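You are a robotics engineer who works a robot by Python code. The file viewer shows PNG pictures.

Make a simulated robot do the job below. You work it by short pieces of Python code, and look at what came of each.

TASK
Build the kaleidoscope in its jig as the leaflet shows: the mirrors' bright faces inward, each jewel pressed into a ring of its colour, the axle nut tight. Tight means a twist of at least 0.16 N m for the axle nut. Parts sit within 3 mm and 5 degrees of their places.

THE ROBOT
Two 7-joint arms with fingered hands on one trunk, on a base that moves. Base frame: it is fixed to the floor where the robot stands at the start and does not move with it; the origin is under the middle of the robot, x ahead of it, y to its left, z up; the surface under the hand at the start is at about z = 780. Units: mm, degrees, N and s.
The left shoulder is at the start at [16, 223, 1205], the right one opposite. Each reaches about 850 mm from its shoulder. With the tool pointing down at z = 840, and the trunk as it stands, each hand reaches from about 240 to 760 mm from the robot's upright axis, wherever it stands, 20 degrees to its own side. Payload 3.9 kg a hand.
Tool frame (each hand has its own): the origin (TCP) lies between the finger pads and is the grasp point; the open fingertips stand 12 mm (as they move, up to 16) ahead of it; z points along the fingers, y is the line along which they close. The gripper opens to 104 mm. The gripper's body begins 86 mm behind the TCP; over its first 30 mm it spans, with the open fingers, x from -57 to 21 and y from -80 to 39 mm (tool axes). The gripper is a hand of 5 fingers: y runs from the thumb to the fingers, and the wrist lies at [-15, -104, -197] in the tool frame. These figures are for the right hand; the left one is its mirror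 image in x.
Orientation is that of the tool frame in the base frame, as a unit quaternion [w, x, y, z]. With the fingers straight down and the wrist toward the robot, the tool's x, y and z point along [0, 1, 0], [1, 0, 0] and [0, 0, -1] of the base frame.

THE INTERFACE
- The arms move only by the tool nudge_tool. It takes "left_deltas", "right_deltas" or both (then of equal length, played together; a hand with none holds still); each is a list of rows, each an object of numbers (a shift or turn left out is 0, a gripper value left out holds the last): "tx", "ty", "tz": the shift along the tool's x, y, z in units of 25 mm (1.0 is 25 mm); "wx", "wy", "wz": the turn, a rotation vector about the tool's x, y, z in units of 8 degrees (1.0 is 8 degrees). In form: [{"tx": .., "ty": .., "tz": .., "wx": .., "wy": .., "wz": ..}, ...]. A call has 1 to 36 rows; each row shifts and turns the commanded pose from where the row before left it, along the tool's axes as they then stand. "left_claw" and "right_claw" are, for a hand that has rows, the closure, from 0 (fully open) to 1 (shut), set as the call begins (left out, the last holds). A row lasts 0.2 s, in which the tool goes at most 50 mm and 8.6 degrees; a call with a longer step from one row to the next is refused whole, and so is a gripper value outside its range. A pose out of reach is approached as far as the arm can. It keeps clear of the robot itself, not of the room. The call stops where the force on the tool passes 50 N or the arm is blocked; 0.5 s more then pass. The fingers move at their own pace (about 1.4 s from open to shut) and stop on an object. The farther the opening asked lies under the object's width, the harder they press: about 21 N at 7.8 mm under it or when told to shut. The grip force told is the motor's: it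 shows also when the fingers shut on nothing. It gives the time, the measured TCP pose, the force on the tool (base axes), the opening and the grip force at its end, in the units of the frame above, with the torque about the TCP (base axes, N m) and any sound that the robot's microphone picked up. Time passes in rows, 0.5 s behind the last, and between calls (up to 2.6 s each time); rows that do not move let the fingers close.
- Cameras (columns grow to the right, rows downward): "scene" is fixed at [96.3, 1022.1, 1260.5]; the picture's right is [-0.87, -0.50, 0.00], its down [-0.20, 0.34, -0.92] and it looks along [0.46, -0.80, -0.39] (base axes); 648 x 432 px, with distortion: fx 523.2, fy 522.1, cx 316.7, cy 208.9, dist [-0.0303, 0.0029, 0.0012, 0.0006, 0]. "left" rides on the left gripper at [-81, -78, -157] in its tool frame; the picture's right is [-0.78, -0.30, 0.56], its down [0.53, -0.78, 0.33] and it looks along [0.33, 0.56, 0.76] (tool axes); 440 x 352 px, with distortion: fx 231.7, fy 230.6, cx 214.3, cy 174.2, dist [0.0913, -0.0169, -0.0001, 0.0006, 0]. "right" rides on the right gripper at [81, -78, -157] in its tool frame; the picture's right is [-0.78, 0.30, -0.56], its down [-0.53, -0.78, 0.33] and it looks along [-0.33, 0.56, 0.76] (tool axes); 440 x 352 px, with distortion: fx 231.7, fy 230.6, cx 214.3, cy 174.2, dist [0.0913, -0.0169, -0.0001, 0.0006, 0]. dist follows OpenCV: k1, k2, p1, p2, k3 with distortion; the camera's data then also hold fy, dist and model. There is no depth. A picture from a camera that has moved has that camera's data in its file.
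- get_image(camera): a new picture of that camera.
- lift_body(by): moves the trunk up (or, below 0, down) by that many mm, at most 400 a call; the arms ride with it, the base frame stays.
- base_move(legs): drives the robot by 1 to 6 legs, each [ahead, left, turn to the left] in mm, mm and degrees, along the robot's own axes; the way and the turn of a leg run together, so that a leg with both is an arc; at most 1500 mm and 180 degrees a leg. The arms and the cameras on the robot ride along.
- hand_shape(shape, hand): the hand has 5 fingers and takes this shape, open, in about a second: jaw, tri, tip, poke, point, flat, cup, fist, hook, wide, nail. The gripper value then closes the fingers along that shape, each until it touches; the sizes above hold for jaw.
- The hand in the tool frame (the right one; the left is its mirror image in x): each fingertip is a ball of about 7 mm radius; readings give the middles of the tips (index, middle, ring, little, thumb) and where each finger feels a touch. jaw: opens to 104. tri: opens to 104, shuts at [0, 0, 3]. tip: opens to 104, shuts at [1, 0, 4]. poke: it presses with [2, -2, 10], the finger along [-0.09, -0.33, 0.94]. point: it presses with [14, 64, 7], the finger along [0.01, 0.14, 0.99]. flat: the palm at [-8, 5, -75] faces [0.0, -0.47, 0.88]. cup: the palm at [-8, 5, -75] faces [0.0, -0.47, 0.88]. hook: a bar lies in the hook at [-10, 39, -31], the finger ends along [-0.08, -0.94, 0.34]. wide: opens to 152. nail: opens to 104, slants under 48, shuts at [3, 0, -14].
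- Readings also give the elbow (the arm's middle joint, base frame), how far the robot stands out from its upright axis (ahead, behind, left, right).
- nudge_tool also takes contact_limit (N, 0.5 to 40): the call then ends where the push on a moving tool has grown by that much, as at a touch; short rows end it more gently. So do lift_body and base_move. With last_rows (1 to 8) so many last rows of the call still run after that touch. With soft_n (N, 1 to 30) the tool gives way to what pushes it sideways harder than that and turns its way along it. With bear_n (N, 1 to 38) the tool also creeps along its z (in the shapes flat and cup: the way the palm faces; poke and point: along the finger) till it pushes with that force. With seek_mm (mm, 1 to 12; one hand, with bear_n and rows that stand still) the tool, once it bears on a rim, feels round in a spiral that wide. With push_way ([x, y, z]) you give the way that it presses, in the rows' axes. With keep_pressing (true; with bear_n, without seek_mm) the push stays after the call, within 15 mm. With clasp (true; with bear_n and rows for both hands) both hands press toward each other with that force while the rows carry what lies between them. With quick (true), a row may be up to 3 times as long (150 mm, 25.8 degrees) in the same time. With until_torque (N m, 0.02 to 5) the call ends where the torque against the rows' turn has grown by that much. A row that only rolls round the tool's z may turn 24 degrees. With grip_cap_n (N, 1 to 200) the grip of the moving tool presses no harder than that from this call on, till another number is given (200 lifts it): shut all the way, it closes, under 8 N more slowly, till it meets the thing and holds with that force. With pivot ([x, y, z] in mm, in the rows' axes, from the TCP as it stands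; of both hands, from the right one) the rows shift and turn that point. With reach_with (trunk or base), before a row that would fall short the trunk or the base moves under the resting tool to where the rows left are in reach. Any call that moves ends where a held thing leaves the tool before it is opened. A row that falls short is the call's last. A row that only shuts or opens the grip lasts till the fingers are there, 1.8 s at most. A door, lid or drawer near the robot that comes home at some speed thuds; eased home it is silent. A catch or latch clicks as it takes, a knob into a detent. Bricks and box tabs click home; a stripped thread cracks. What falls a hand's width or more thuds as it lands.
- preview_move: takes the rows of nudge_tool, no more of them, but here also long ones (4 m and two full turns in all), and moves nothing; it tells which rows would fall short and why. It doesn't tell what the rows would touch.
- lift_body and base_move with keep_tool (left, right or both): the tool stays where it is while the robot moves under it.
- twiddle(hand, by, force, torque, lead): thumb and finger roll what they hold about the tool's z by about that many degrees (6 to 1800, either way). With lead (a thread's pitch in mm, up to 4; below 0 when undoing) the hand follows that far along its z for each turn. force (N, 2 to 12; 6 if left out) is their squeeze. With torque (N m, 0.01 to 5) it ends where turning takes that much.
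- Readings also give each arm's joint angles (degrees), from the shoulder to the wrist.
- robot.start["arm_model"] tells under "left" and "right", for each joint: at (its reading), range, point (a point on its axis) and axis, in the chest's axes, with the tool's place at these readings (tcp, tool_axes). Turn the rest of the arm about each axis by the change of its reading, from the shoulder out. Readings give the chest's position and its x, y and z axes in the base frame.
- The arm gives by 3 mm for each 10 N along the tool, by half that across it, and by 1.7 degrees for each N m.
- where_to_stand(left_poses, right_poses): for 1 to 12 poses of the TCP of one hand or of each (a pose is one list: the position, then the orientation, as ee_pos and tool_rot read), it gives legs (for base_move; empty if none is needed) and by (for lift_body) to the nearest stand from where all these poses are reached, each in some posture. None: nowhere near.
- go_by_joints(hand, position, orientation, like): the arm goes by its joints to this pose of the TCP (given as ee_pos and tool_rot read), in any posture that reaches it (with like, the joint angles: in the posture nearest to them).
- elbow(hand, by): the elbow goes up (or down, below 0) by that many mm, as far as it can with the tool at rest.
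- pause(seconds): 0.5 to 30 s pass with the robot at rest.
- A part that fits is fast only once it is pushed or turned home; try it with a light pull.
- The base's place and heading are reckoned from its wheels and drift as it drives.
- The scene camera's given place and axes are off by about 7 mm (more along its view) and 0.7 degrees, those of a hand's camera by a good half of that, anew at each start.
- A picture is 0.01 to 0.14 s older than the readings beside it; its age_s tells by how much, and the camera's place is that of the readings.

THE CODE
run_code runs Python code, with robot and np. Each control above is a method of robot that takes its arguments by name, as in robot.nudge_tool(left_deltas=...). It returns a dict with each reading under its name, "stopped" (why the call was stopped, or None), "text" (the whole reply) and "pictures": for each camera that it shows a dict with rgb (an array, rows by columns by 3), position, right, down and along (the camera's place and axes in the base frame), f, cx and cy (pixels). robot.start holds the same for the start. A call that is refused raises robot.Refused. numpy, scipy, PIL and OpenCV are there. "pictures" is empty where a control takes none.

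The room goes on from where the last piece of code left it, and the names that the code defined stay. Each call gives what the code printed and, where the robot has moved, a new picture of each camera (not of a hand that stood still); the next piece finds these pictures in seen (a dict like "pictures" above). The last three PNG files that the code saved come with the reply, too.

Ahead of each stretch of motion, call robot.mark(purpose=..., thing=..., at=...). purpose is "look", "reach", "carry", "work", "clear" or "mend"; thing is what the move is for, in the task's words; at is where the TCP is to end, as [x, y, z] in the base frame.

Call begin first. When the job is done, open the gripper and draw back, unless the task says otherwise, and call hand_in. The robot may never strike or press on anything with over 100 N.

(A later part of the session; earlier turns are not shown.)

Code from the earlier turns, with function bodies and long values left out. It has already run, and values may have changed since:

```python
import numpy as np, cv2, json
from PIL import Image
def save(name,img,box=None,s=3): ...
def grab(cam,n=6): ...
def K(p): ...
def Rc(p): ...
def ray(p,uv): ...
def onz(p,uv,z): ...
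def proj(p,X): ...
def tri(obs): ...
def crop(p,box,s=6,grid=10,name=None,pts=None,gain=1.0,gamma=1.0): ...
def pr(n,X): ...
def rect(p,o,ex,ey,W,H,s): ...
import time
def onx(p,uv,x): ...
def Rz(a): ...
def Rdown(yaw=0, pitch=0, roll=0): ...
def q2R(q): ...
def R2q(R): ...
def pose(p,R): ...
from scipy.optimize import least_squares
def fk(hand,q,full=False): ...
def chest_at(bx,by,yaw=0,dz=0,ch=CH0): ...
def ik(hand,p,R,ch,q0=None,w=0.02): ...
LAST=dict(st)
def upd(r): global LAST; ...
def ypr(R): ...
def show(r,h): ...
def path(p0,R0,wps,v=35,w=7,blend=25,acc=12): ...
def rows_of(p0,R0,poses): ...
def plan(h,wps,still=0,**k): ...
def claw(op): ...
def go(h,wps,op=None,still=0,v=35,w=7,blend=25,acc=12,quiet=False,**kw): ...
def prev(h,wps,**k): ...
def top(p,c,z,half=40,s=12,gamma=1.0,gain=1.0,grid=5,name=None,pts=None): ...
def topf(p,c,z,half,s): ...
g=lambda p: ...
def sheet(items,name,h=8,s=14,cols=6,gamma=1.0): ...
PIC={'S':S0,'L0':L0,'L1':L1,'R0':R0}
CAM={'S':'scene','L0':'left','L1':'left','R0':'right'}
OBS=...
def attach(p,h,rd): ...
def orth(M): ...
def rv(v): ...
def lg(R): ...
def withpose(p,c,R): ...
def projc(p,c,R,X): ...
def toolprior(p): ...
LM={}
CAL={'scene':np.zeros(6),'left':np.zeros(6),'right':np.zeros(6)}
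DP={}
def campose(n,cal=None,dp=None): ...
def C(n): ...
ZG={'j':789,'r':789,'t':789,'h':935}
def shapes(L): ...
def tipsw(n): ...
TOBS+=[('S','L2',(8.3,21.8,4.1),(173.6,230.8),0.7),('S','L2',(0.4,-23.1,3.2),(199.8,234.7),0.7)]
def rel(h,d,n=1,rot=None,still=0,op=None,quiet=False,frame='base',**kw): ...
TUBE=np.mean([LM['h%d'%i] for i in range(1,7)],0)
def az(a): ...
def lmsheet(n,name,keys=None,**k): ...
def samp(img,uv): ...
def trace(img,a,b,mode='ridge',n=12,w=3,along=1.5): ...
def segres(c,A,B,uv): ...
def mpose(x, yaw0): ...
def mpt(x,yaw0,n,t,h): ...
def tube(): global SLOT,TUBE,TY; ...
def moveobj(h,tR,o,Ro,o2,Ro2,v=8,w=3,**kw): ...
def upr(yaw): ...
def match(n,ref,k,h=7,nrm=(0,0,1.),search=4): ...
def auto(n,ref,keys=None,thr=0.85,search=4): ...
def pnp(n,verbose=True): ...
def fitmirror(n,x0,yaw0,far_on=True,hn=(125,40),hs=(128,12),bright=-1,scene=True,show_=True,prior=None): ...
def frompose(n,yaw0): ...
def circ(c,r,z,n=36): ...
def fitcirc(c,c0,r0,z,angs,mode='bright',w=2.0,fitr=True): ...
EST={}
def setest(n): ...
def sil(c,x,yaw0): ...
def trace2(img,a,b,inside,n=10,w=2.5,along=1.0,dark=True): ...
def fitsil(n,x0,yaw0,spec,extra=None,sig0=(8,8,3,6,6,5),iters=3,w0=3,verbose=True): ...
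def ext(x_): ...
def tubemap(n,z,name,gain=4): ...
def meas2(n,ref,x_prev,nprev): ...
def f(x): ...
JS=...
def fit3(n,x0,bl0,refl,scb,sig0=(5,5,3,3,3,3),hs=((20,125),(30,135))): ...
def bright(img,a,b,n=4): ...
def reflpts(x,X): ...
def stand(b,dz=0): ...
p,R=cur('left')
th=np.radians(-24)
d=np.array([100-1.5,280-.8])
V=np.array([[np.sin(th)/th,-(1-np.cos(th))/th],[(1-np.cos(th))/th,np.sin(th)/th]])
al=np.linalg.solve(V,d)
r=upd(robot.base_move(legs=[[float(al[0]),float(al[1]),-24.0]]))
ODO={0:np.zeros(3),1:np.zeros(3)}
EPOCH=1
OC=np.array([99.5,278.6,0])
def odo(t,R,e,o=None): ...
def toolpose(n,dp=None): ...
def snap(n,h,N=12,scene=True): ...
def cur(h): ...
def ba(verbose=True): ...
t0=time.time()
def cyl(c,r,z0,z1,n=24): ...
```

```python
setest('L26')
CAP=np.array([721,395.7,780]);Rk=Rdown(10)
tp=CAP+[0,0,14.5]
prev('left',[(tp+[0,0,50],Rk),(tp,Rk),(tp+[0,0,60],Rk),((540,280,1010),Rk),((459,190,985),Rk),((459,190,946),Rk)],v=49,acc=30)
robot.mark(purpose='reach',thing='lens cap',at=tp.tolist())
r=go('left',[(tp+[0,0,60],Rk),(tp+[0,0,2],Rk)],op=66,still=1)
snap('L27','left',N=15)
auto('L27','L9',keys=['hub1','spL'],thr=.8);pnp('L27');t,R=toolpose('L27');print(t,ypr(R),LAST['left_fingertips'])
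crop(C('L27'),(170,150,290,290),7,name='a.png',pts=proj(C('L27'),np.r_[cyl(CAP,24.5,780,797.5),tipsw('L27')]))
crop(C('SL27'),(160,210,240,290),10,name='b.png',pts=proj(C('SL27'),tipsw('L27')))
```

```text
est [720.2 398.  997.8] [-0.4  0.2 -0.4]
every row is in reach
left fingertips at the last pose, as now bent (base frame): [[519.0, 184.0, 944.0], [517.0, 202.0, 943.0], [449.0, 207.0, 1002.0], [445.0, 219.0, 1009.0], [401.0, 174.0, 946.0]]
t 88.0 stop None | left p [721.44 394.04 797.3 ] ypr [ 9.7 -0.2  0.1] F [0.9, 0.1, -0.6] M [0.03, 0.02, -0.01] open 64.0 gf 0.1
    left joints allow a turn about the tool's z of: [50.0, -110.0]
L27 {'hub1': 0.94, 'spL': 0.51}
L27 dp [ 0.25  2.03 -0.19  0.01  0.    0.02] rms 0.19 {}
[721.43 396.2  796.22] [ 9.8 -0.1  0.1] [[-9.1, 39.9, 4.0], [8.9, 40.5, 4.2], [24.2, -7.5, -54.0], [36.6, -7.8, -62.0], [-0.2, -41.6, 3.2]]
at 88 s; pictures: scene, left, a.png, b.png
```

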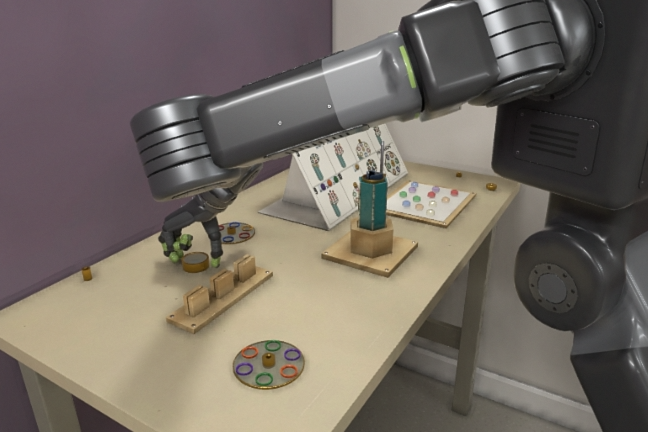

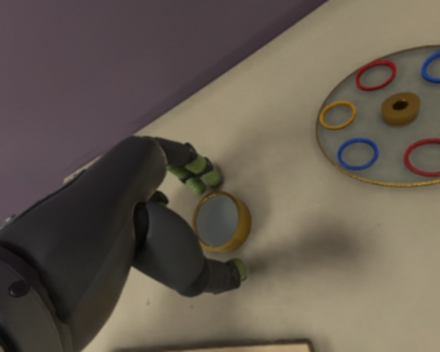

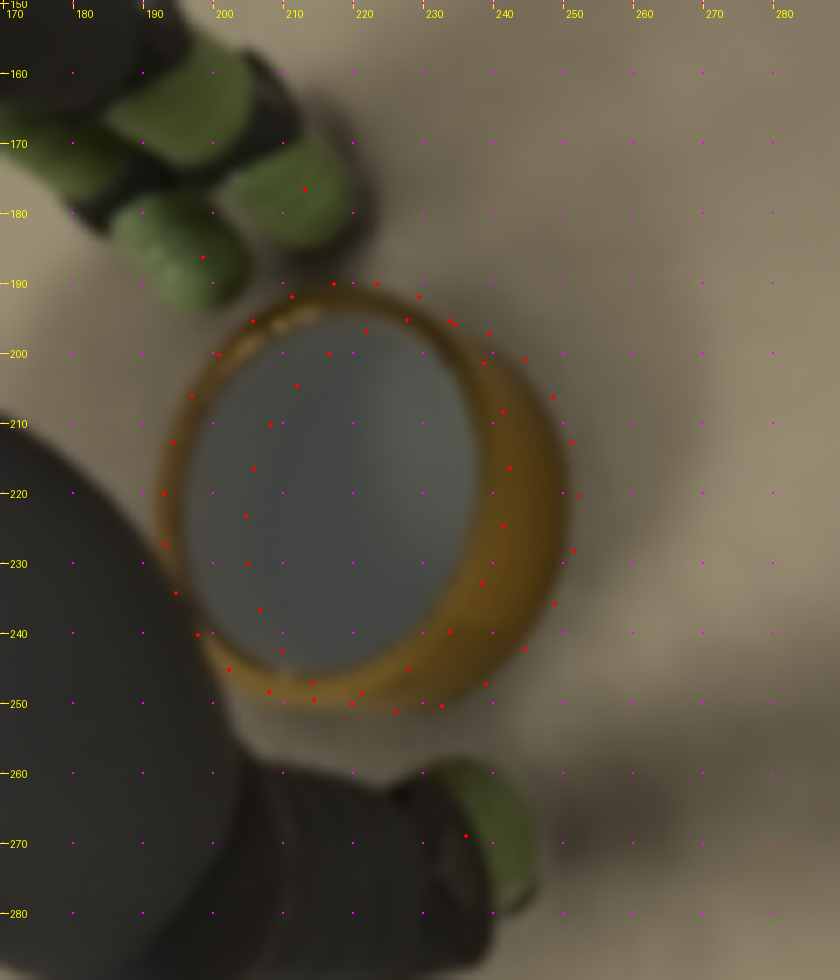

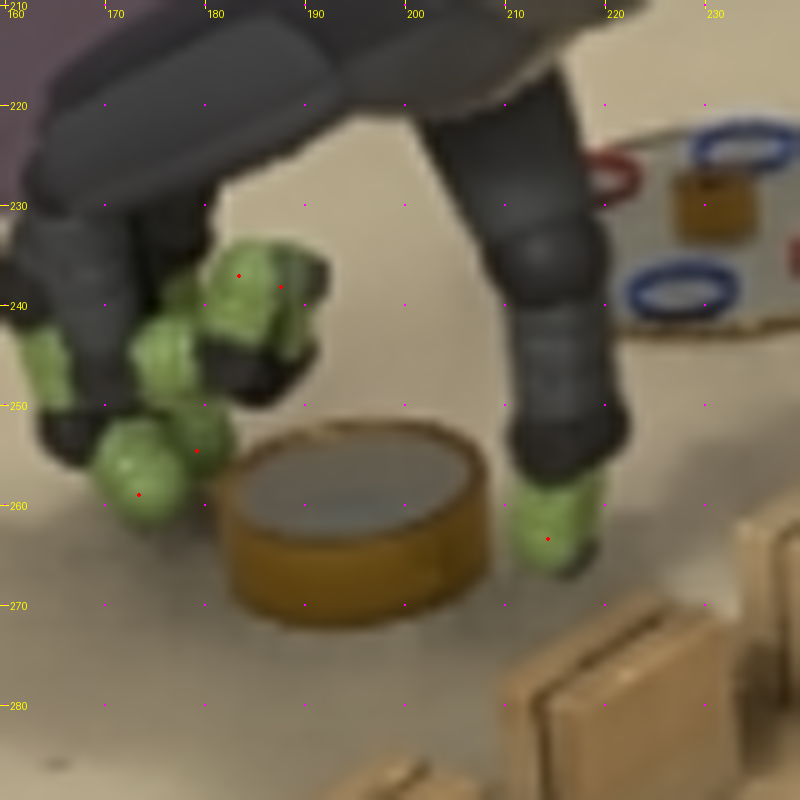

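```python
r=rel('left',(-0.3,0,-2.8),n=1,still=3,op=0,grip_cap_n=12)
print(r['left_fingertips'])
assert LAST['left_gripper_force']>6 and 35<LAST['left_opening']<55
p,R=cur('left')
tgt=np.array([TUBE[0],TUBE[1],931.5+14+22])
robot.mark(purpose='carry',thing='lens cap',at=tgt.tolist())
r=go('left',[(p+[0,0,70],Rk),((560,300,985),Rk),(tgt+[0,25,14],Rk),(tgt,Rk)],blend=30,v=32,still=1)
print(r['left_fingertips'],r['left_joint angles'],r['left_elbow'])
snap('L28','left',N=25)
auto('L28','L8',keys=['j2','j3','j4','hub1'],thr=.75);auto('L28','L5',keys=['j1','BL'],thr=.75);pnp('L28')
crop(C('L28'),(175,170,305,290),9,name='a.png',gamma=.7,pts=proj(C('L28'),[LM['h%d'%i] for i in range(1,7)]+[LM['axle']]))
crop(C('SL28'),(335,125,410,200),12,name='b.png',grid=5)
```

```text
t 89.3 stop None | left p [720.04 394.43 794.7 ] ypr [ 9.7 -0.2  0.1] F [0.1, -0.8, -0.5] M [-0.01, 0.0, -0.01] open 43.8 gf 12.0
    left_touch: [[-6.9, 22.8, 3.8], [7.7, 24.5, 4.0], -, -, [1.0, -23.4, 3.4]]
    left joints allow a turn about the tool's z of: [50.0, -110.0]
[[-9.3, 28.0, 4.4], [8.7, 28.8, 4.0], [25.3, -7.4, -56.1], [37.3, -8.0, -62.3], [0.1, -30.7, 2.6]]
t 93.7 stop None | left p [460.1  191.08 966.4 ] ypr [10.3  0.3 -0.1] F [-0.1, 0.1, 0.3] M [0.02, 0.02, 0.0] open 42.1 gf 12.1
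    left_touch: [[-6.9, 23.5, 3.9], [7.7, 23.5, 4.0], -, -, [-0.3, -25.4, 2.3]]
    left joints allow a turn about the tool's z of: [100.0, -40.0]
[[-8.3, 27.9, 4.2], [9.3, 28.3, 4.0], [24.6, -5.6, -66.6], [36.7, -4.6, -70.0], [0.1, -30.7, 2.6]] [96.0, 18.4, -103.9, 124.1, 63.3, -105.4, 139.3] [529.6, 423.5, 1235.6]
L28 {'j2': 0.95, 'j3': 0.84, 'j4': 0.9, 'hub1': 0.98}
L28 {'j1': 0.35, 'BL': 0.95}
L28 dp [ 0.68  0.85  1.2   0.06 -0.08 -0.04] rms 0.21 {}
at 94 s; pictures: scene, left, a.png, b.png
```

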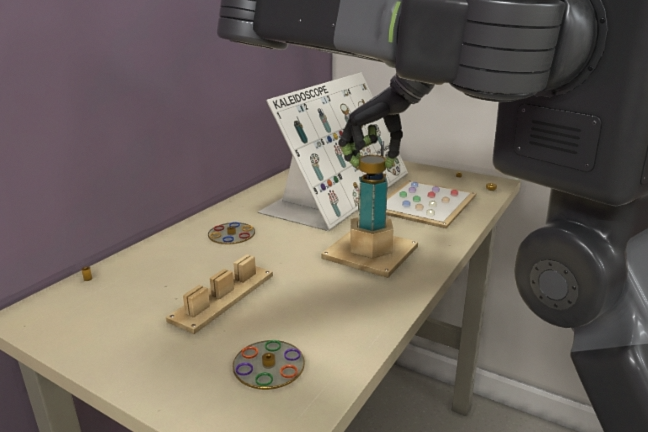

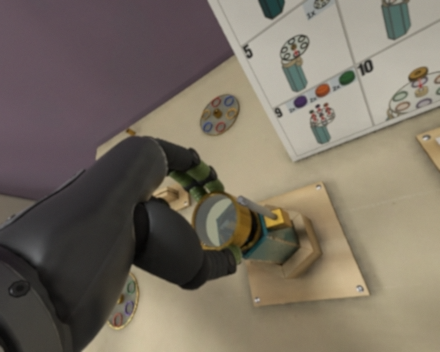

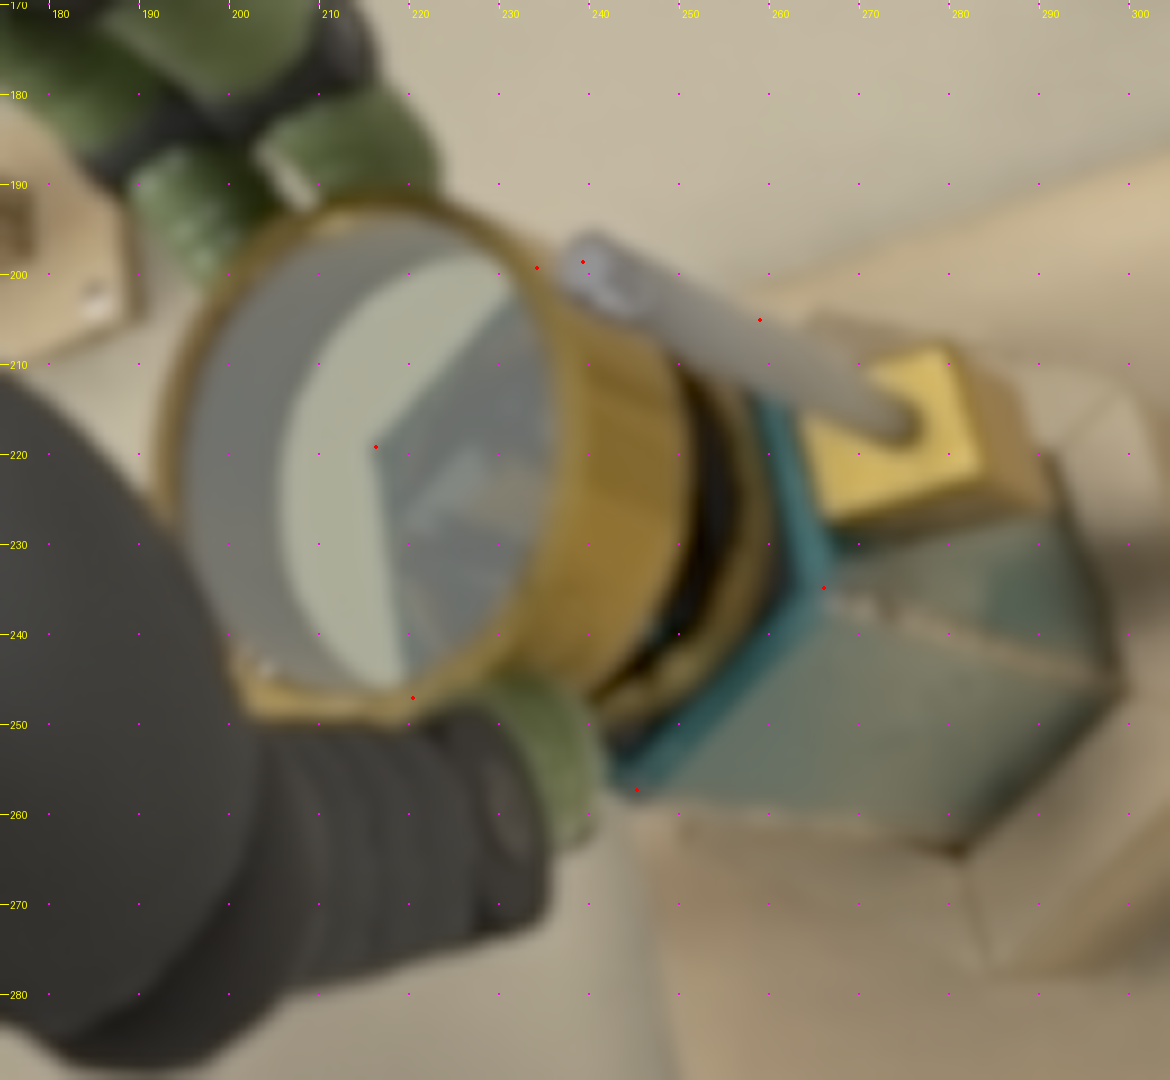

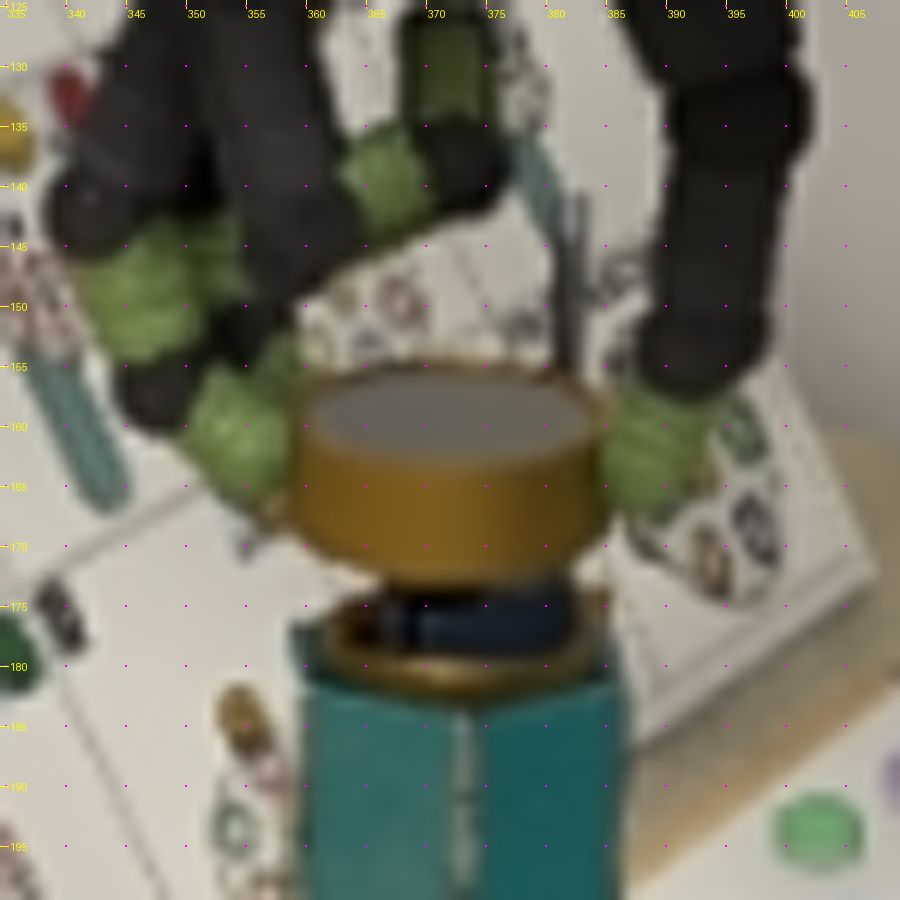

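```python
def opt(x,r,h,a):
    a=np.radians(np.atleast_1d(a));P=np.c_[r*np.cos(a),r*np.sin(a),np.full(len(a),h)]
    return x[:3]+P@rv([x[3],x[4],0]).T
def edgefind(img,uv,nn,w,tang=1.0,mode='grad'):
    s=np.arange(-w,w+.01,0.1);d=np.array([-nn[1],nn[0]])
    G=uv+s[:,None,None]*nn+np.linspace(-tang,tang,3)[None,:,None]*d;v=samp(img,G).mean(1)
    if mode=='grad': g=np.linalg.norm(np.gradient(v,axis=0),axis=1)
    elif mode=='up': g=np.gradient(v.mean(1))
    elif mode=='down': g=-np.gradient(v.mean(1))
    elif mode=='dark': g=v.mean(1).max()-v.mean(1)
    elif mode=='bright': g=v.mean(1)-v.mean(1).min()
    else: g=np.gradient(v@np.array(mode))
    i=int(np.argmax(g));th=.5*g[i];lo=i;hi=i
    while lo>0 and g[lo-1]>th: lo-=1
    while hi<len(s)-1 and g[hi+1]>th: hi+=1
    wt=g[lo:hi+1]-th
    return uv+nn*(wt@s[lo:hi+1]/max(wt.sum(),1e-9))
def fitround(x0,feats,sides=(),sig0=(3,3,3,5,5),iters=3,w0=3,w1=1.8,verbose=True,free=None):
    """feats: (pic, r, h, angles, mode, sigma); sides: (pic, r, h0, h1, +-1, mode, sigma). free: {name:(value,sigma)} usable as r or h"""
    free=free or {};fk_=list(free);x0=np.r_[x0,[free[k][0] for k in fk_]];sig0=np.r_[sig0,[free[k][1] for k in fk_]];x=x0.copy().astype(float)
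    V=lambda x,v:x[5+fk_.index(v)] if isinstance(v,str) else v
    def sidea(c,x,r,sg):
        d=rv([x[3],x[4],0]).T@(c['position']-x[:3]);return np.degrees(np.arctan2(d[1],d[0])+sg*np.arccos(min(r/np.hypot(d[0],d[1]),1)))
    for it in range(iters):
        T=[];w=w0 if it==0 else w1
        for pn,r,h,an,mode,sg in feats:
            c=C(pn);an=np.array(list(an),float);uv=proj(c,opt(x,V(x,r),V(x,h),an));tg=proj(c,opt(x,V(x,r),V(x,h),an+1))-uv;nn=np.c_[-tg[:,1],tg[:,0]];nn/=np.linalg.norm(nn,axis=1,keepdims=True)
            nn*=np.sign(((proj(c,opt(x,V(x,r)+1,V(x,h),an))-uv)*nn).sum(1))[:,None]
            T.append((c,r,np.full(len(an),0),h,an,nn,np.array([edgefind(c['f32'],u,n_,w,mode=mode) for u,n_ in zip(uv,nn)]),sg))
        for pn,r,h0,h1,sgn,mode,sg in sides:
            c=C(pn);a=sidea(c,x,V(x,r),sgn);hs=np.linspace(h0,h1,4);uv=np.array([proj(c,opt(x,V(x,r),h,a))[0] for h in hs]);tg=uv[-1]-uv[0];nn=np.array([-tg[1],tg[0]])/np.linalg.norm(tg)
            nn*=np.sign((proj(c,opt(x,V(x,r)+1,hs[0],a))[0]-uv[0])@nn)
            T.append((c,r,hs,0.,np.full(4,a),np.tile(nn,(4,1)),np.array([edgefind(c['f32'],u,nn,w,mode=mode,tang=.5) for u in uv]),sg))
        def f(x):
            out=[];Rr=rv([x[3],x[4],0])
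            for c,r,hs,h,an,nn,pts,sg in T:
                P=opt(x,V(x,r),V(x,h),an)+hs[:,None]*Rr[:,2];out.append(((proj(c,P)-pts)*nn).sum(1)/sg)
            return np.concatenate(out+[(x-x0)/sig0])
        s=least_squares(f,x,loss='soft_l1');x=s.x
    if verbose:
        print('fit',x[:5],dict(zip(fk_,np.round(x[5:],2).tolist())),'sd',np.sqrt(np.diag(np.linalg.inv(s.jac.T@s.jac))))
        i=0;o=[]
        for t_ in T: m=len(t_[4]);e=s.fun[i:i+m]*t_[7];o.append('%.2f±%.2f'%(e.mean(),e.std()));i+=m
        print('  res px',o)
    return x,T
def Tpts(T,pn):
    pos=C(pn)['position'];return np.concatenate([t_[6] for t_ in T if np.allclose(t_[0]['position'],pos)])
OBS['L28'].update({'axle':(240.2,198.6),'h5':(266.6,235.4),'h4':(245.3,257.2)});pnp('L28')
BRASS=(1,0,-1)
feats=[('L28','rl',17.5,range(0,360,15),BRASS,.25),('L28','ri',0,range(10,150,12),'down',.25),('L28','ro',0,range(-140,-100,8),'grad',.3),('L28','ro',17.5,range(60,120,10),'grad',.3),
 ('SL28','ro',0,range(55,100,10),'grad',.3),('SL28','ro',0,range(150,185,10),'grad',.3),('SL28','rl',17.5,range(0,360,20),BRASS,.3)]
x,T=fitround([460,190.5,952,0,0],feats,free={'rl':(21.7,.7),'ri':(21.5,.7),'ro':(24.5,.2)})
crop(C('L28'),(185,185,265,260),13,name='a.png',gamma=.7,pts=Tpts(T,'L28'))
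crop(C('SL28'),(350,148,395,190),20,name='b.png',grid=5,pts=np.r_[Tpts(T,'SL28'),proj(C('SL28'),opt(x,x[7],0,range(0,360,10)))])
print(TUBE,toolpose('L28')[0])
```

```text
L28 dp [ 0.78  1.18  1.39 -0.05 -0.06 -0.01] rms 0.25 {'h5': [-0.1, -0.6]}
fit [460.25 193.29 952.24  -0.57  -1.18] {'rl': 20.97, 'ri': 21.83, 'ro': 24.59} sd [0.12 0.17 0.18 0.41 0.31 0.1  0.16 0.12]
  res px ['-0.02±0.57', '-0.00±0.10', '-0.26±0.14', '0.50±0.74', '0.08±0.46', '-0.11±0.74', '0.37±0.26']
[458.97 190.61 931.5 ] [460.88 192.89 967.82]
at 94 s; pictures: a.png, b.png
```

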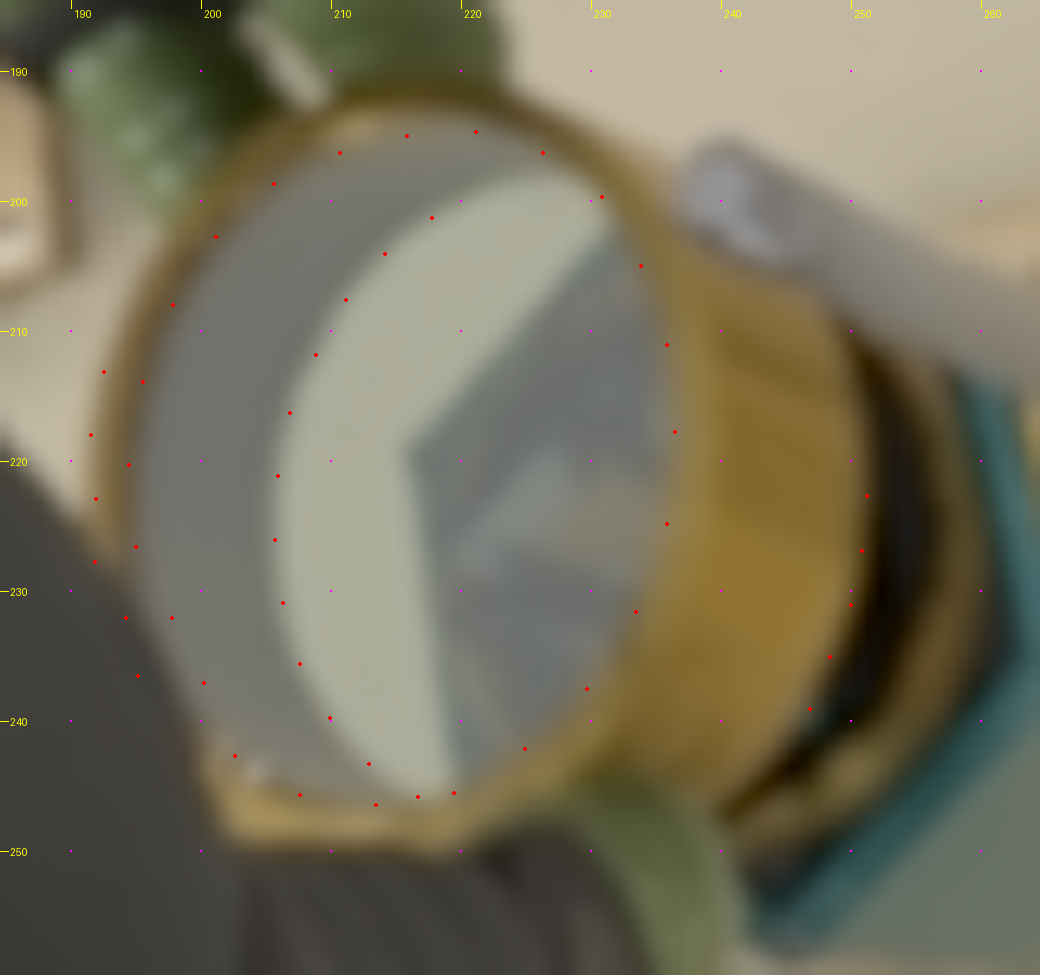

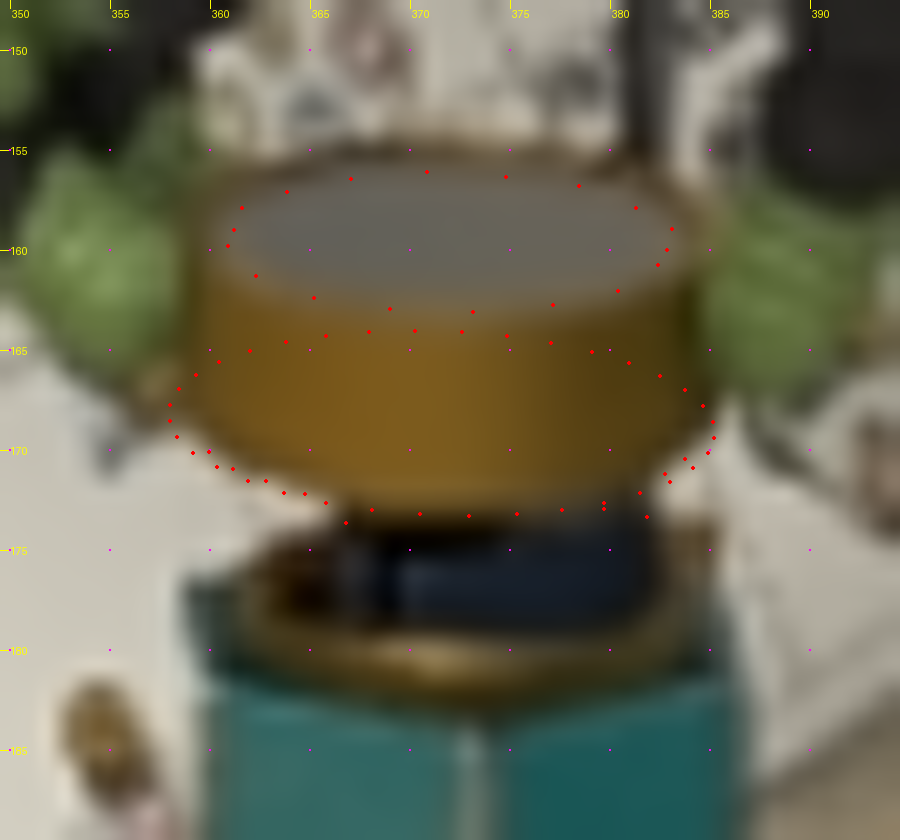

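```python
t,R=toolpose('L28');Ro=rv([x[3]*.7,x[4]*.7,0]);GRIP=(R.T@(x[:3]-t),R.T@rv([x[3],x[4],0]))
robot.mark(purpose='carry',thing='lens cap',at=[459.5,190.3,946])
moveobj('left',(t,R),x[:3],Ro,np.array([TUBE[0],TUBE[1]+.3,939.5]),np.eye(3),v=2.5,contact_limit=3)
snap('L29','left',N=25)
auto('L29','L28',thr=.85);pnp('L29')
def frompose5(n):
    t,R=toolpose(n);a=(R@GRIP[1])[:,2];return np.r_[t+R@GRIP[0],np.degrees(-a[1]),np.degrees(a[0])]
x0=frompose5('L29');print('grip',x0)
feats=[('L29','rl',17.5,range(-90,150,15),BRASS,.3),('L29','ri',0,range(10,150,12),'down',.25),('L29','ro',0,range(-140,-100,8),'grad',.3),('SL29','rl',17.5,range(0,360,20),BRASS,.3)]
x,T=fitround(x0,feats,free={'rl':(21.,.3),'ri':(21.8,.2),'ro':(24.5,.1)},sig0=(2,2,.7,.7,.7))
crop(C('L29'),(185,185,285,270),11,name='a.png',gamma=.7,pts=np.r_[Tpts(T,'L29'),proj(C('L29'),[LM['h%d'%i] for i in range(1,7)]+[LM['axle']])])
crop(C('SL29'),(350,148,395,190),18,name='b.png',grid=5,pts=np.r_[Tpts(T,'SL29')])
```

```text
t 95.2 stop None | left p [460.03 188.18 956.1 ] ypr [10.1  0.9  0.4] F [-0.4, -0.9, -0.5] M [-0.02, -0.05, -0.04] open 41.6 gf 12.2
    left_touch: [[-8.2, 22.8, 3.5], [8.1, 23.9, 2.9], -, -, [-0.7, -25.3, 2.0]]
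    left joints allow a turn about the tool's z of: [100.0, -40.0]
L29 {'j2': 0.99, 'j3': 0.94, 'j4': 0.97, 'hub1': 0.99, 'BL': 0.98, 'axle': 0.51, 'h5': 0.92, 'h4': 0.59}
L29 dp [ 2.15  1.36  1.02 -0.14  0.01 -0.01] rms 0.19 {}
grip [460.7  190.15 941.    -0.27  -0.36]
fit [461.4  190.79 939.97   0.58  -0.01] {'rl': 20.96, 'ri': 21.76, 'ro': 25.13} sd [0.14 0.17 0.18 0.43 0.43 0.13 0.14 0.26]
  res px ['-0.05±0.66', '0.06±0.28', '-0.27±0.23', '0.26±0.34']
at 95 s; pictures: scene, left, a.png, b.png
```

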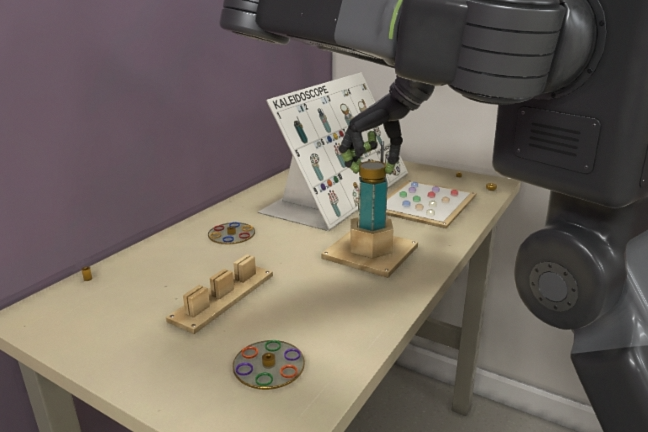

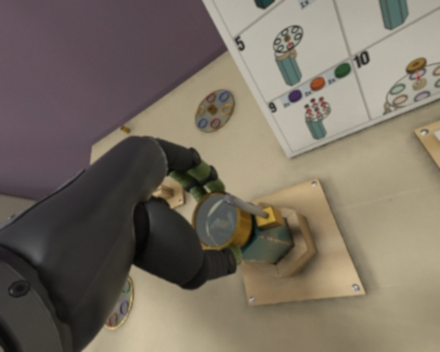

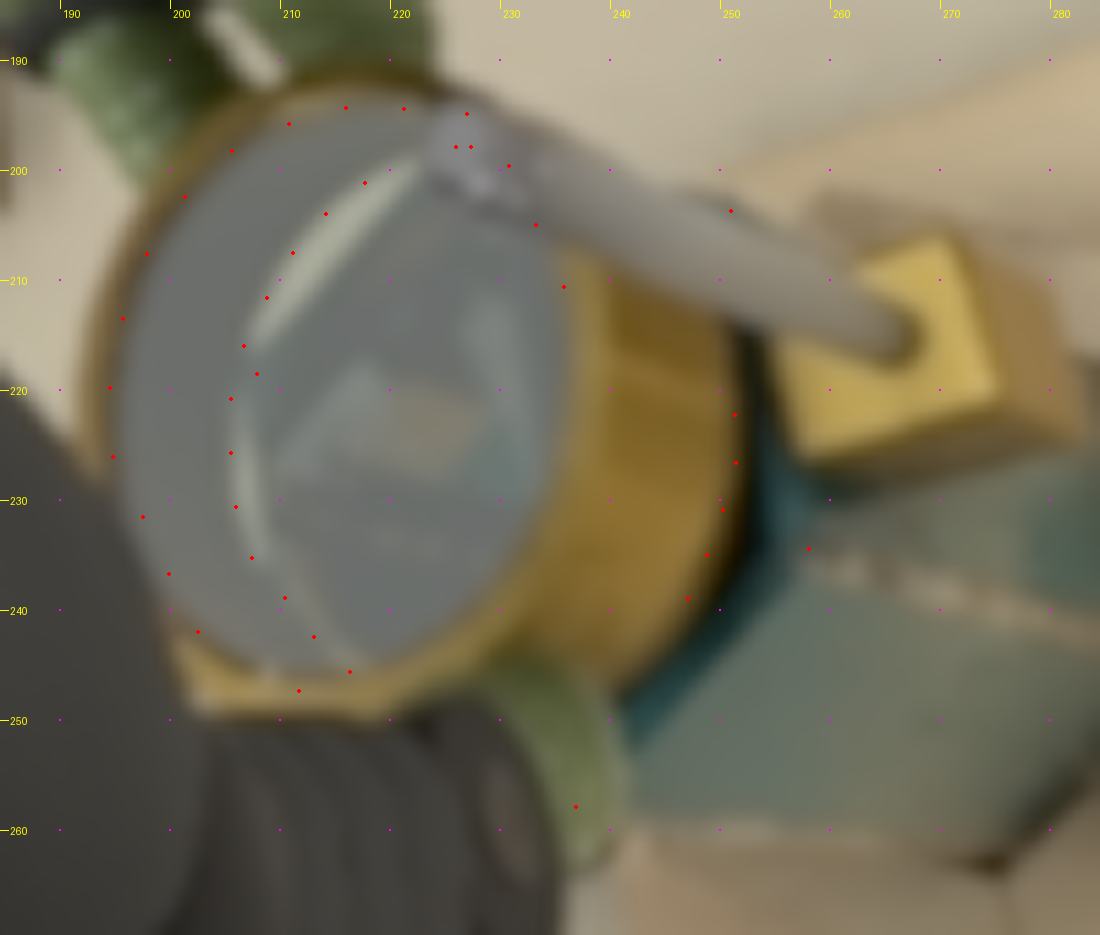

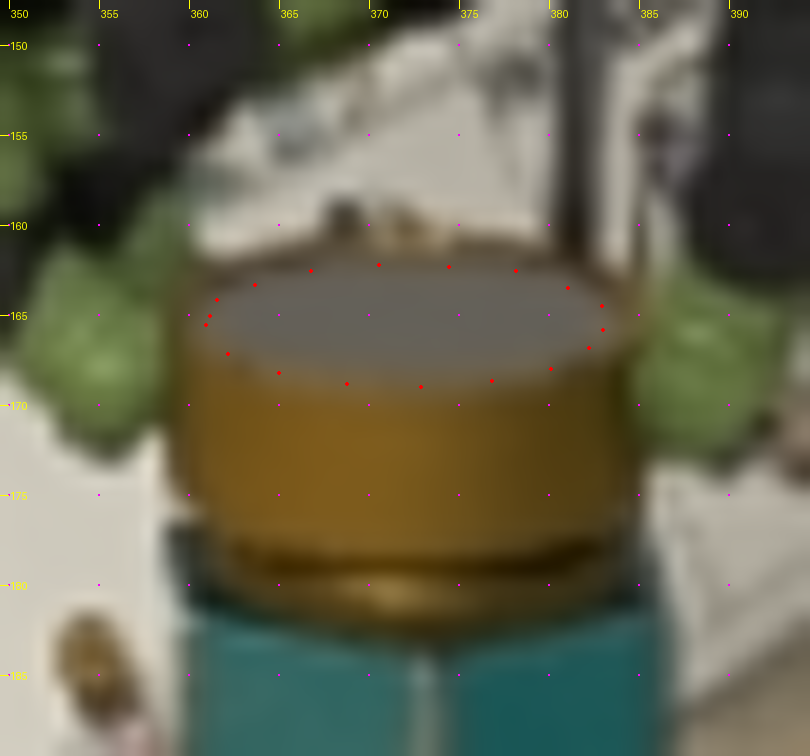

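```python
p,R=cur('left');d=np.array([-1.9,0.1,0])
ps=[(p+d,R)]+[(p+d+[0,0,-1.5*i],R) for i in range(1,9)]
r=upd(robot.nudge_tool(left_deltas=rows_of(p,R,ps),contact_limit=4));show(r,'left')
snap('L30','left',N=25)
auto('L30','L29',thr=.85);pnp('L30');x0=frompose5('L30');print('grip',x0)
feats=[('L30','rl',17.5,range(-90,150,15),BRASS,.3),('L30','ro',0,range(-140,-100,8),'grad',.3),('SL30','rl',17.5,range(0,360,20),BRASS,.3)]
x,T=fitround(x0,feats,free={'rl':(21.,.3),'ro':(24.6,.1)},sig0=(2,2,1,.7,.7))
crop(C('L30'),(185,185,285,270),9,name='a.png',gamma=.7)
crop(C('SL30'),(350,148,395,190),18,name='b.png',grid=5,pts=np.r_[Tpts(T,'SL30')])
```

```text
t 97.2 stop None | left p [458.83 187.97 946.8 ] ypr [10.3  0.9  0.3] F [0.1, 1.3, 3.0] M [0.05, -0.08, 0.0] open 42.1 gf 12.0
    left_touch: [[-8.3, 22.7, 4.0], [9.2, 23.6, 3.4], -, -, [-0.3, -24.5, 2.9]]
    left joints allow a turn about the tool's z of: [100.0, -40.0]
L30 {'j2': 0.99, 'j3': 0.97, 'j4': 0.99, 'hub1': 0.99, 'BL': 0.98, 'h5': 0.83}
L30 dp [ 0.69  1.02  0.05  0.03 -0.07 -0.01] rms 0.18 {}
grip [458.02 189.38 930.73  -0.17  -0.57]
fit [458.79 190.68 930.6    2.34  -0.38] {'rl': 20.84, 'ro': 24.69} sd [0.25 0.2  0.16 0.51 0.56 0.13 0.13]
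  res px ['-0.02±0.75', '-0.14±0.21', '0.23±0.30']
at 97 s; pictures: scene, left, a.png, b.png
```

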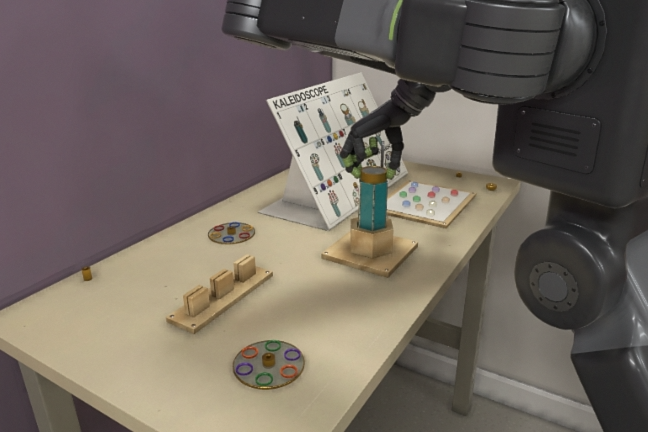

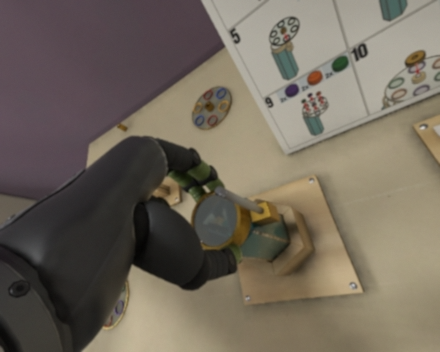

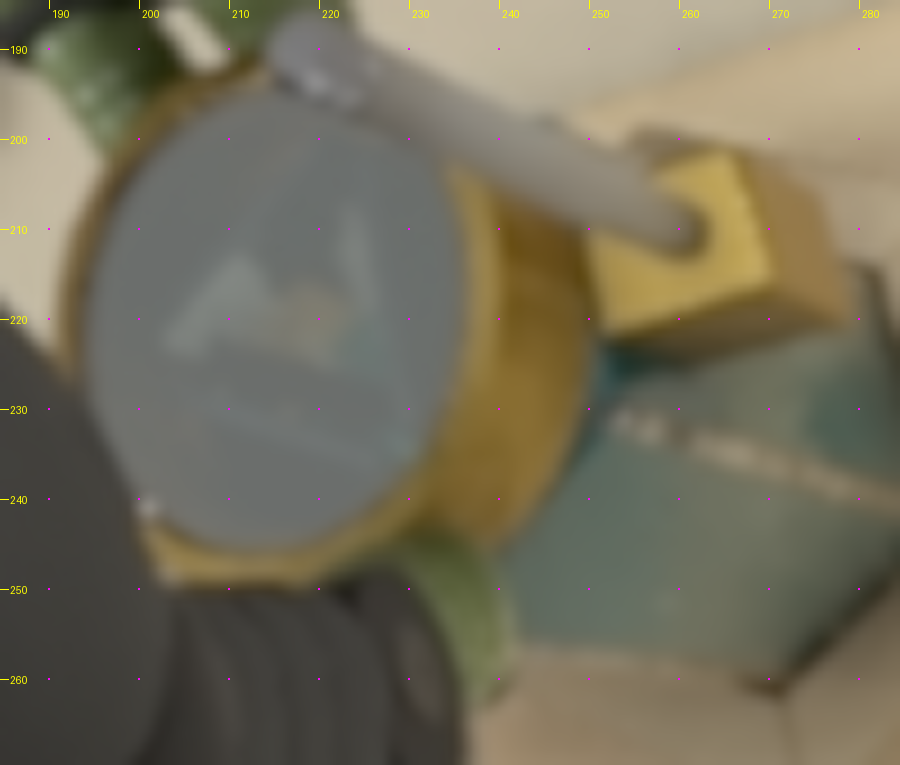

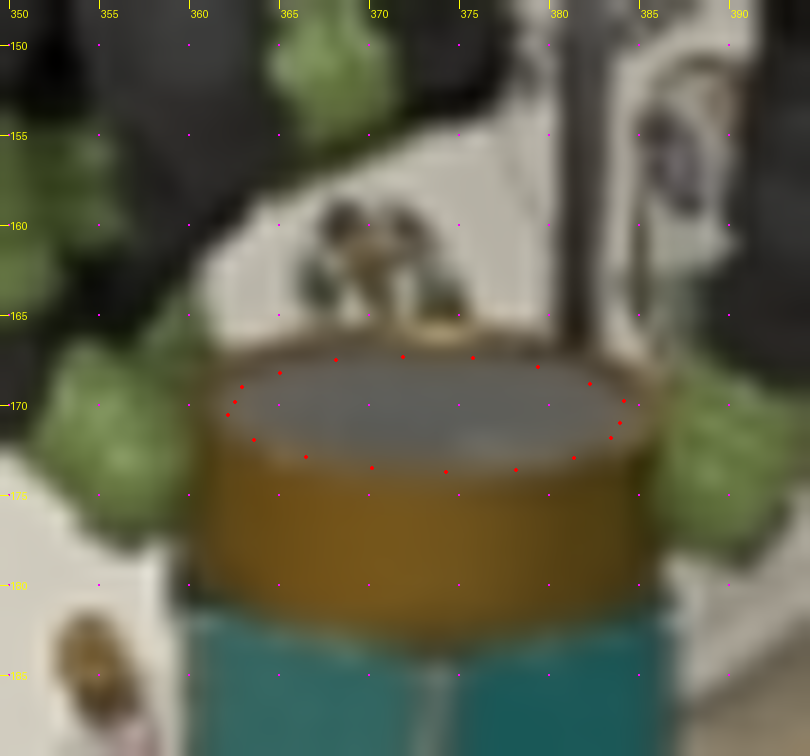

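```python
robot.mark(purpose='work',thing='lens cap',at=[459,190,945])
r=upd(robot.nudge_tool(left_deltas=[{}]*5,bear_n=10));show(r,'left');print(r.get('left_mean force'))
snap('L31','left',N=25)
auto('L31','L30',thr=.85);pnp('L31');x0=frompose5('L31');print('grip',x0)
feats=[('L31','rl',17.5,range(-60,150,15),BRASS,.3),('SL31','rl',17.5,range(0,360,20),BRASS,.3)]
x,T=fitround(x0,feats,free={'rl':(21.,.3)},sig0=(2,2,1,.7,.7))
ims=[np.array(crop(C(n),(350,135,395,235),10,grid=5)) for n in('SL29','SL30','SL31')]
Image.fromarray(np.concatenate(ims,1)).save('a.png')
```

```text
t 98.6 stop None | left p [459.23 187.97 944.4 ] ypr [10.3  0.7  0.1] F [-0.8, 0.9, 9.0] M [0.02, -0.05, 0.01] open 43.1 gf 11.8
    left_touch: [[-8.3, 23.8, 4.2], [9.1, 23.5, 3.3], -, -, [0.3, -24.9, 1.6]]
    left joints allow a turn about the tool's z of: [100.0, -40.0]
[-0.09, 1.09, 7.78]
L31 {'j2': 0.98, 'j3': 0.95, 'j4': 0.96, 'hub1': 0.99, 'BL': 0.99}
L31 dp [ 0.46  0.45  0.37  0.03 -0.03 -0.02] rms 0.11 {}
grip [458.63 189.18 929.4   -0.28  -0.71]
fit [459.43 191.1  930.87   1.16  -0.9 ] {'rl': 20.26} sd [0.26 0.25 0.2  0.66 0.57 0.16]
  res px ['-0.03±0.71', '0.21±0.36']
at 99 s; pictures: scene, a.png
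```

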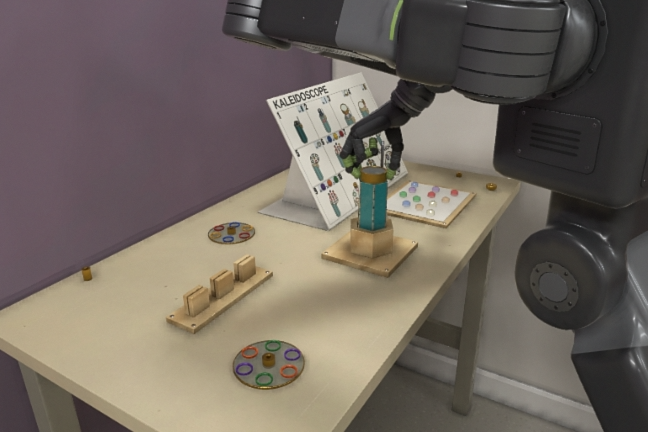

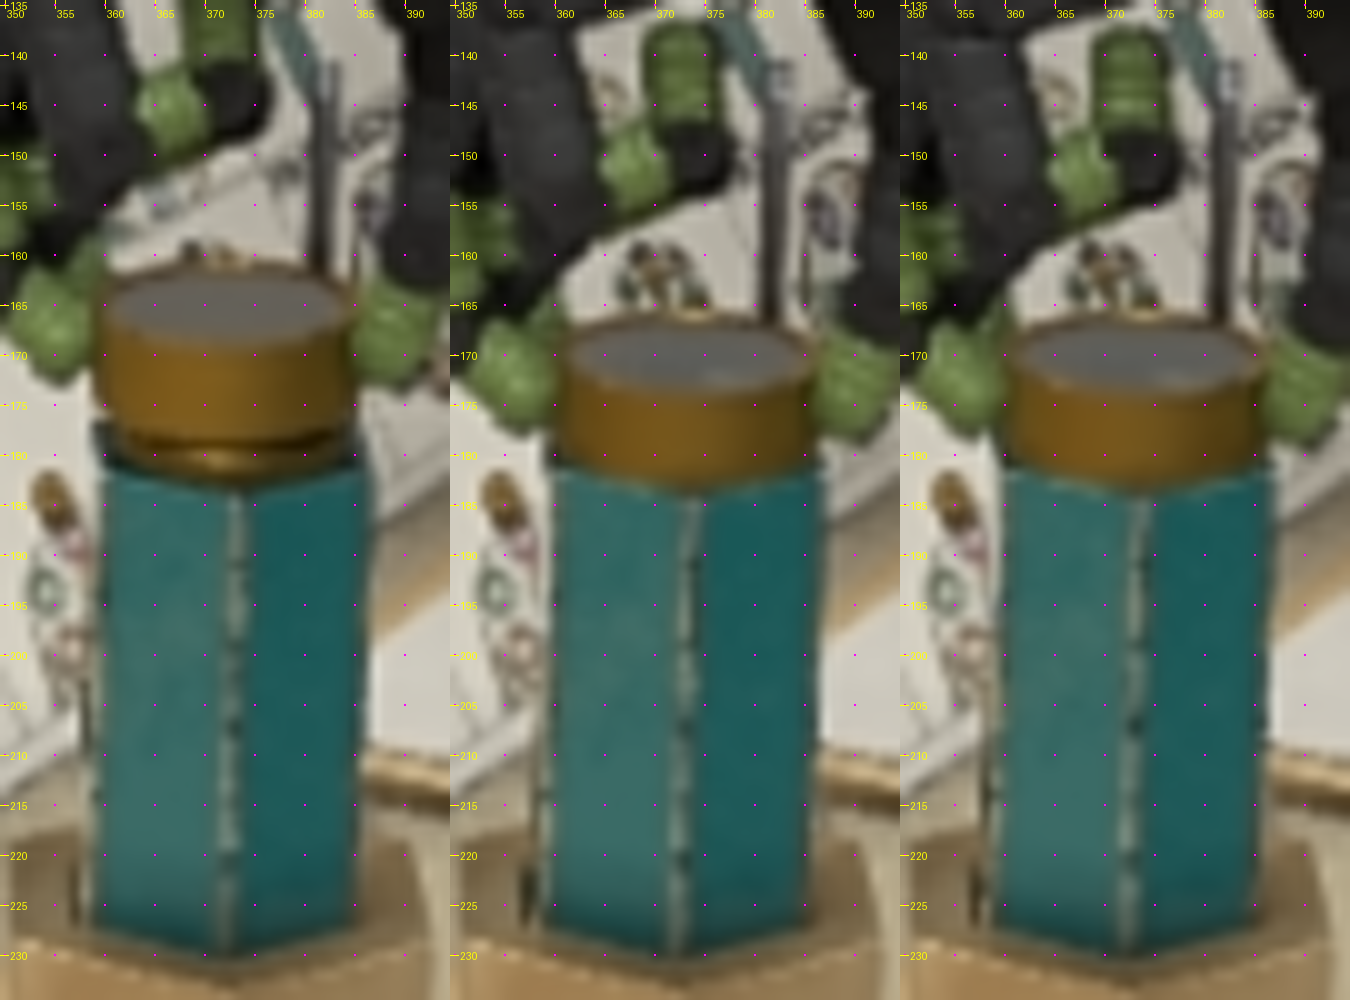

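```python
r=rel('left',(0,0,2.8),n=2,still=2);print(r.get('left_mean force'))
r=rel('left',(0,0,2.0),n=3,still=3,contact_limit=3);print(r.get('left_mean force'))
snap('L32','left',N=25)
ims=[np.array(crop(C(n),(350,135,395,235),10,grid=5)) for n in('SL31','SL32')]
Image.fromarray(np.concatenate(ims,1)).save('a.png')
```

```text
t 99.5 stop None | left p [458.03 187.36 945.2 ] ypr [10.3  0.7  0.1] F [0.1, 1.3, 4.6] M [0.02, -0.04, 0.03] open 42.3 gf 11.8
    left_touch: [[-8.6, 23.2, 3.7], [9.8, 22.7, 3.6], -, -, [-0.2, -25.1, 3.1]]
    left joints allow a turn about the tool's z of: [100.0, -40.0]
[0.02, 0.23, 5.15]
t 100.9 stop None | left p [458.82 188.97 945.8 ] ypr [10.4  0.9  0.5] F [0.4, 0.2, 0.5] M [-0.01, -0.03, -0.01] open 42.2 gf 12.0
    left_touch: [[-7.8, 22.7, 4.0], [8.9, 24.6, 4.0], -, -, [-0.1, -24.1, 2.8]]
    left joints allow a turn about the tool's z of: [100.0, -40.0]
[-0.39, 0.16, 0.12]
at 101 s; pictures: scene, a.png
```

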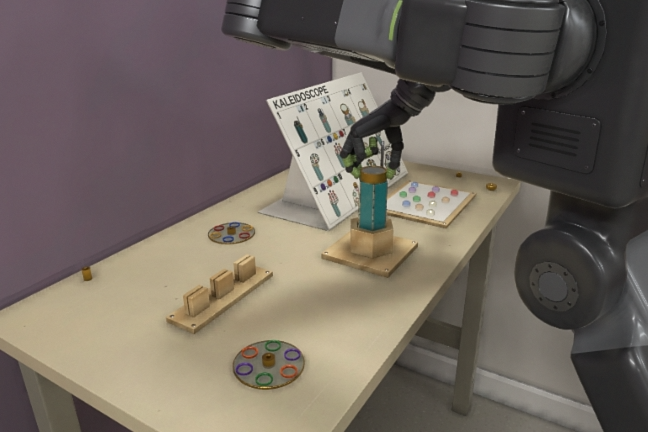

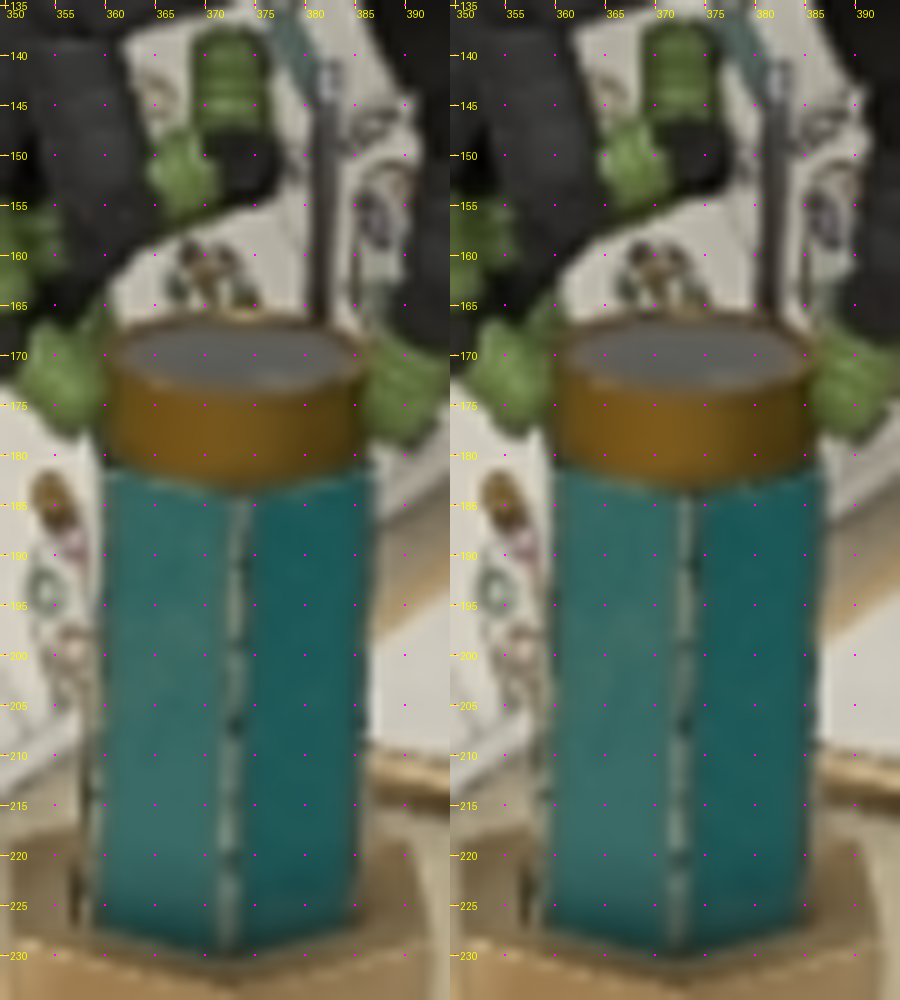

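```python
r=rel('left',(0,0,2.2),n=4,still=3,contact_limit=1.5);print(r.get('left_mean force'))
snap('L33','left',N=25)
ims=[np.array(crop(C(n),(350,135,395,235),10,grid=5)) for n in('SL32','SL33')]
Image.fromarray(np.concatenate(ims,1)).save('a.png')
```

```text
t 102.5 stop None | left p [458.42 188.77 947.1 ] ypr [10.3  1.   0.2] F [1.7, -0.4, -0.1] M [0.01, -0.02, -0.02] open 42.0 gf 11.7
    left_touch: [[-7.3, 22.6, 4.3], [7.9, 24.1, 4.4], -, -, [1.0, -24.1, 3.3]]
    left joints allow a turn about the tool's z of: [100.0, -40.0]
[0.43, 0.37, -0.37]
at 103 s; pictures: scene, a.png
```

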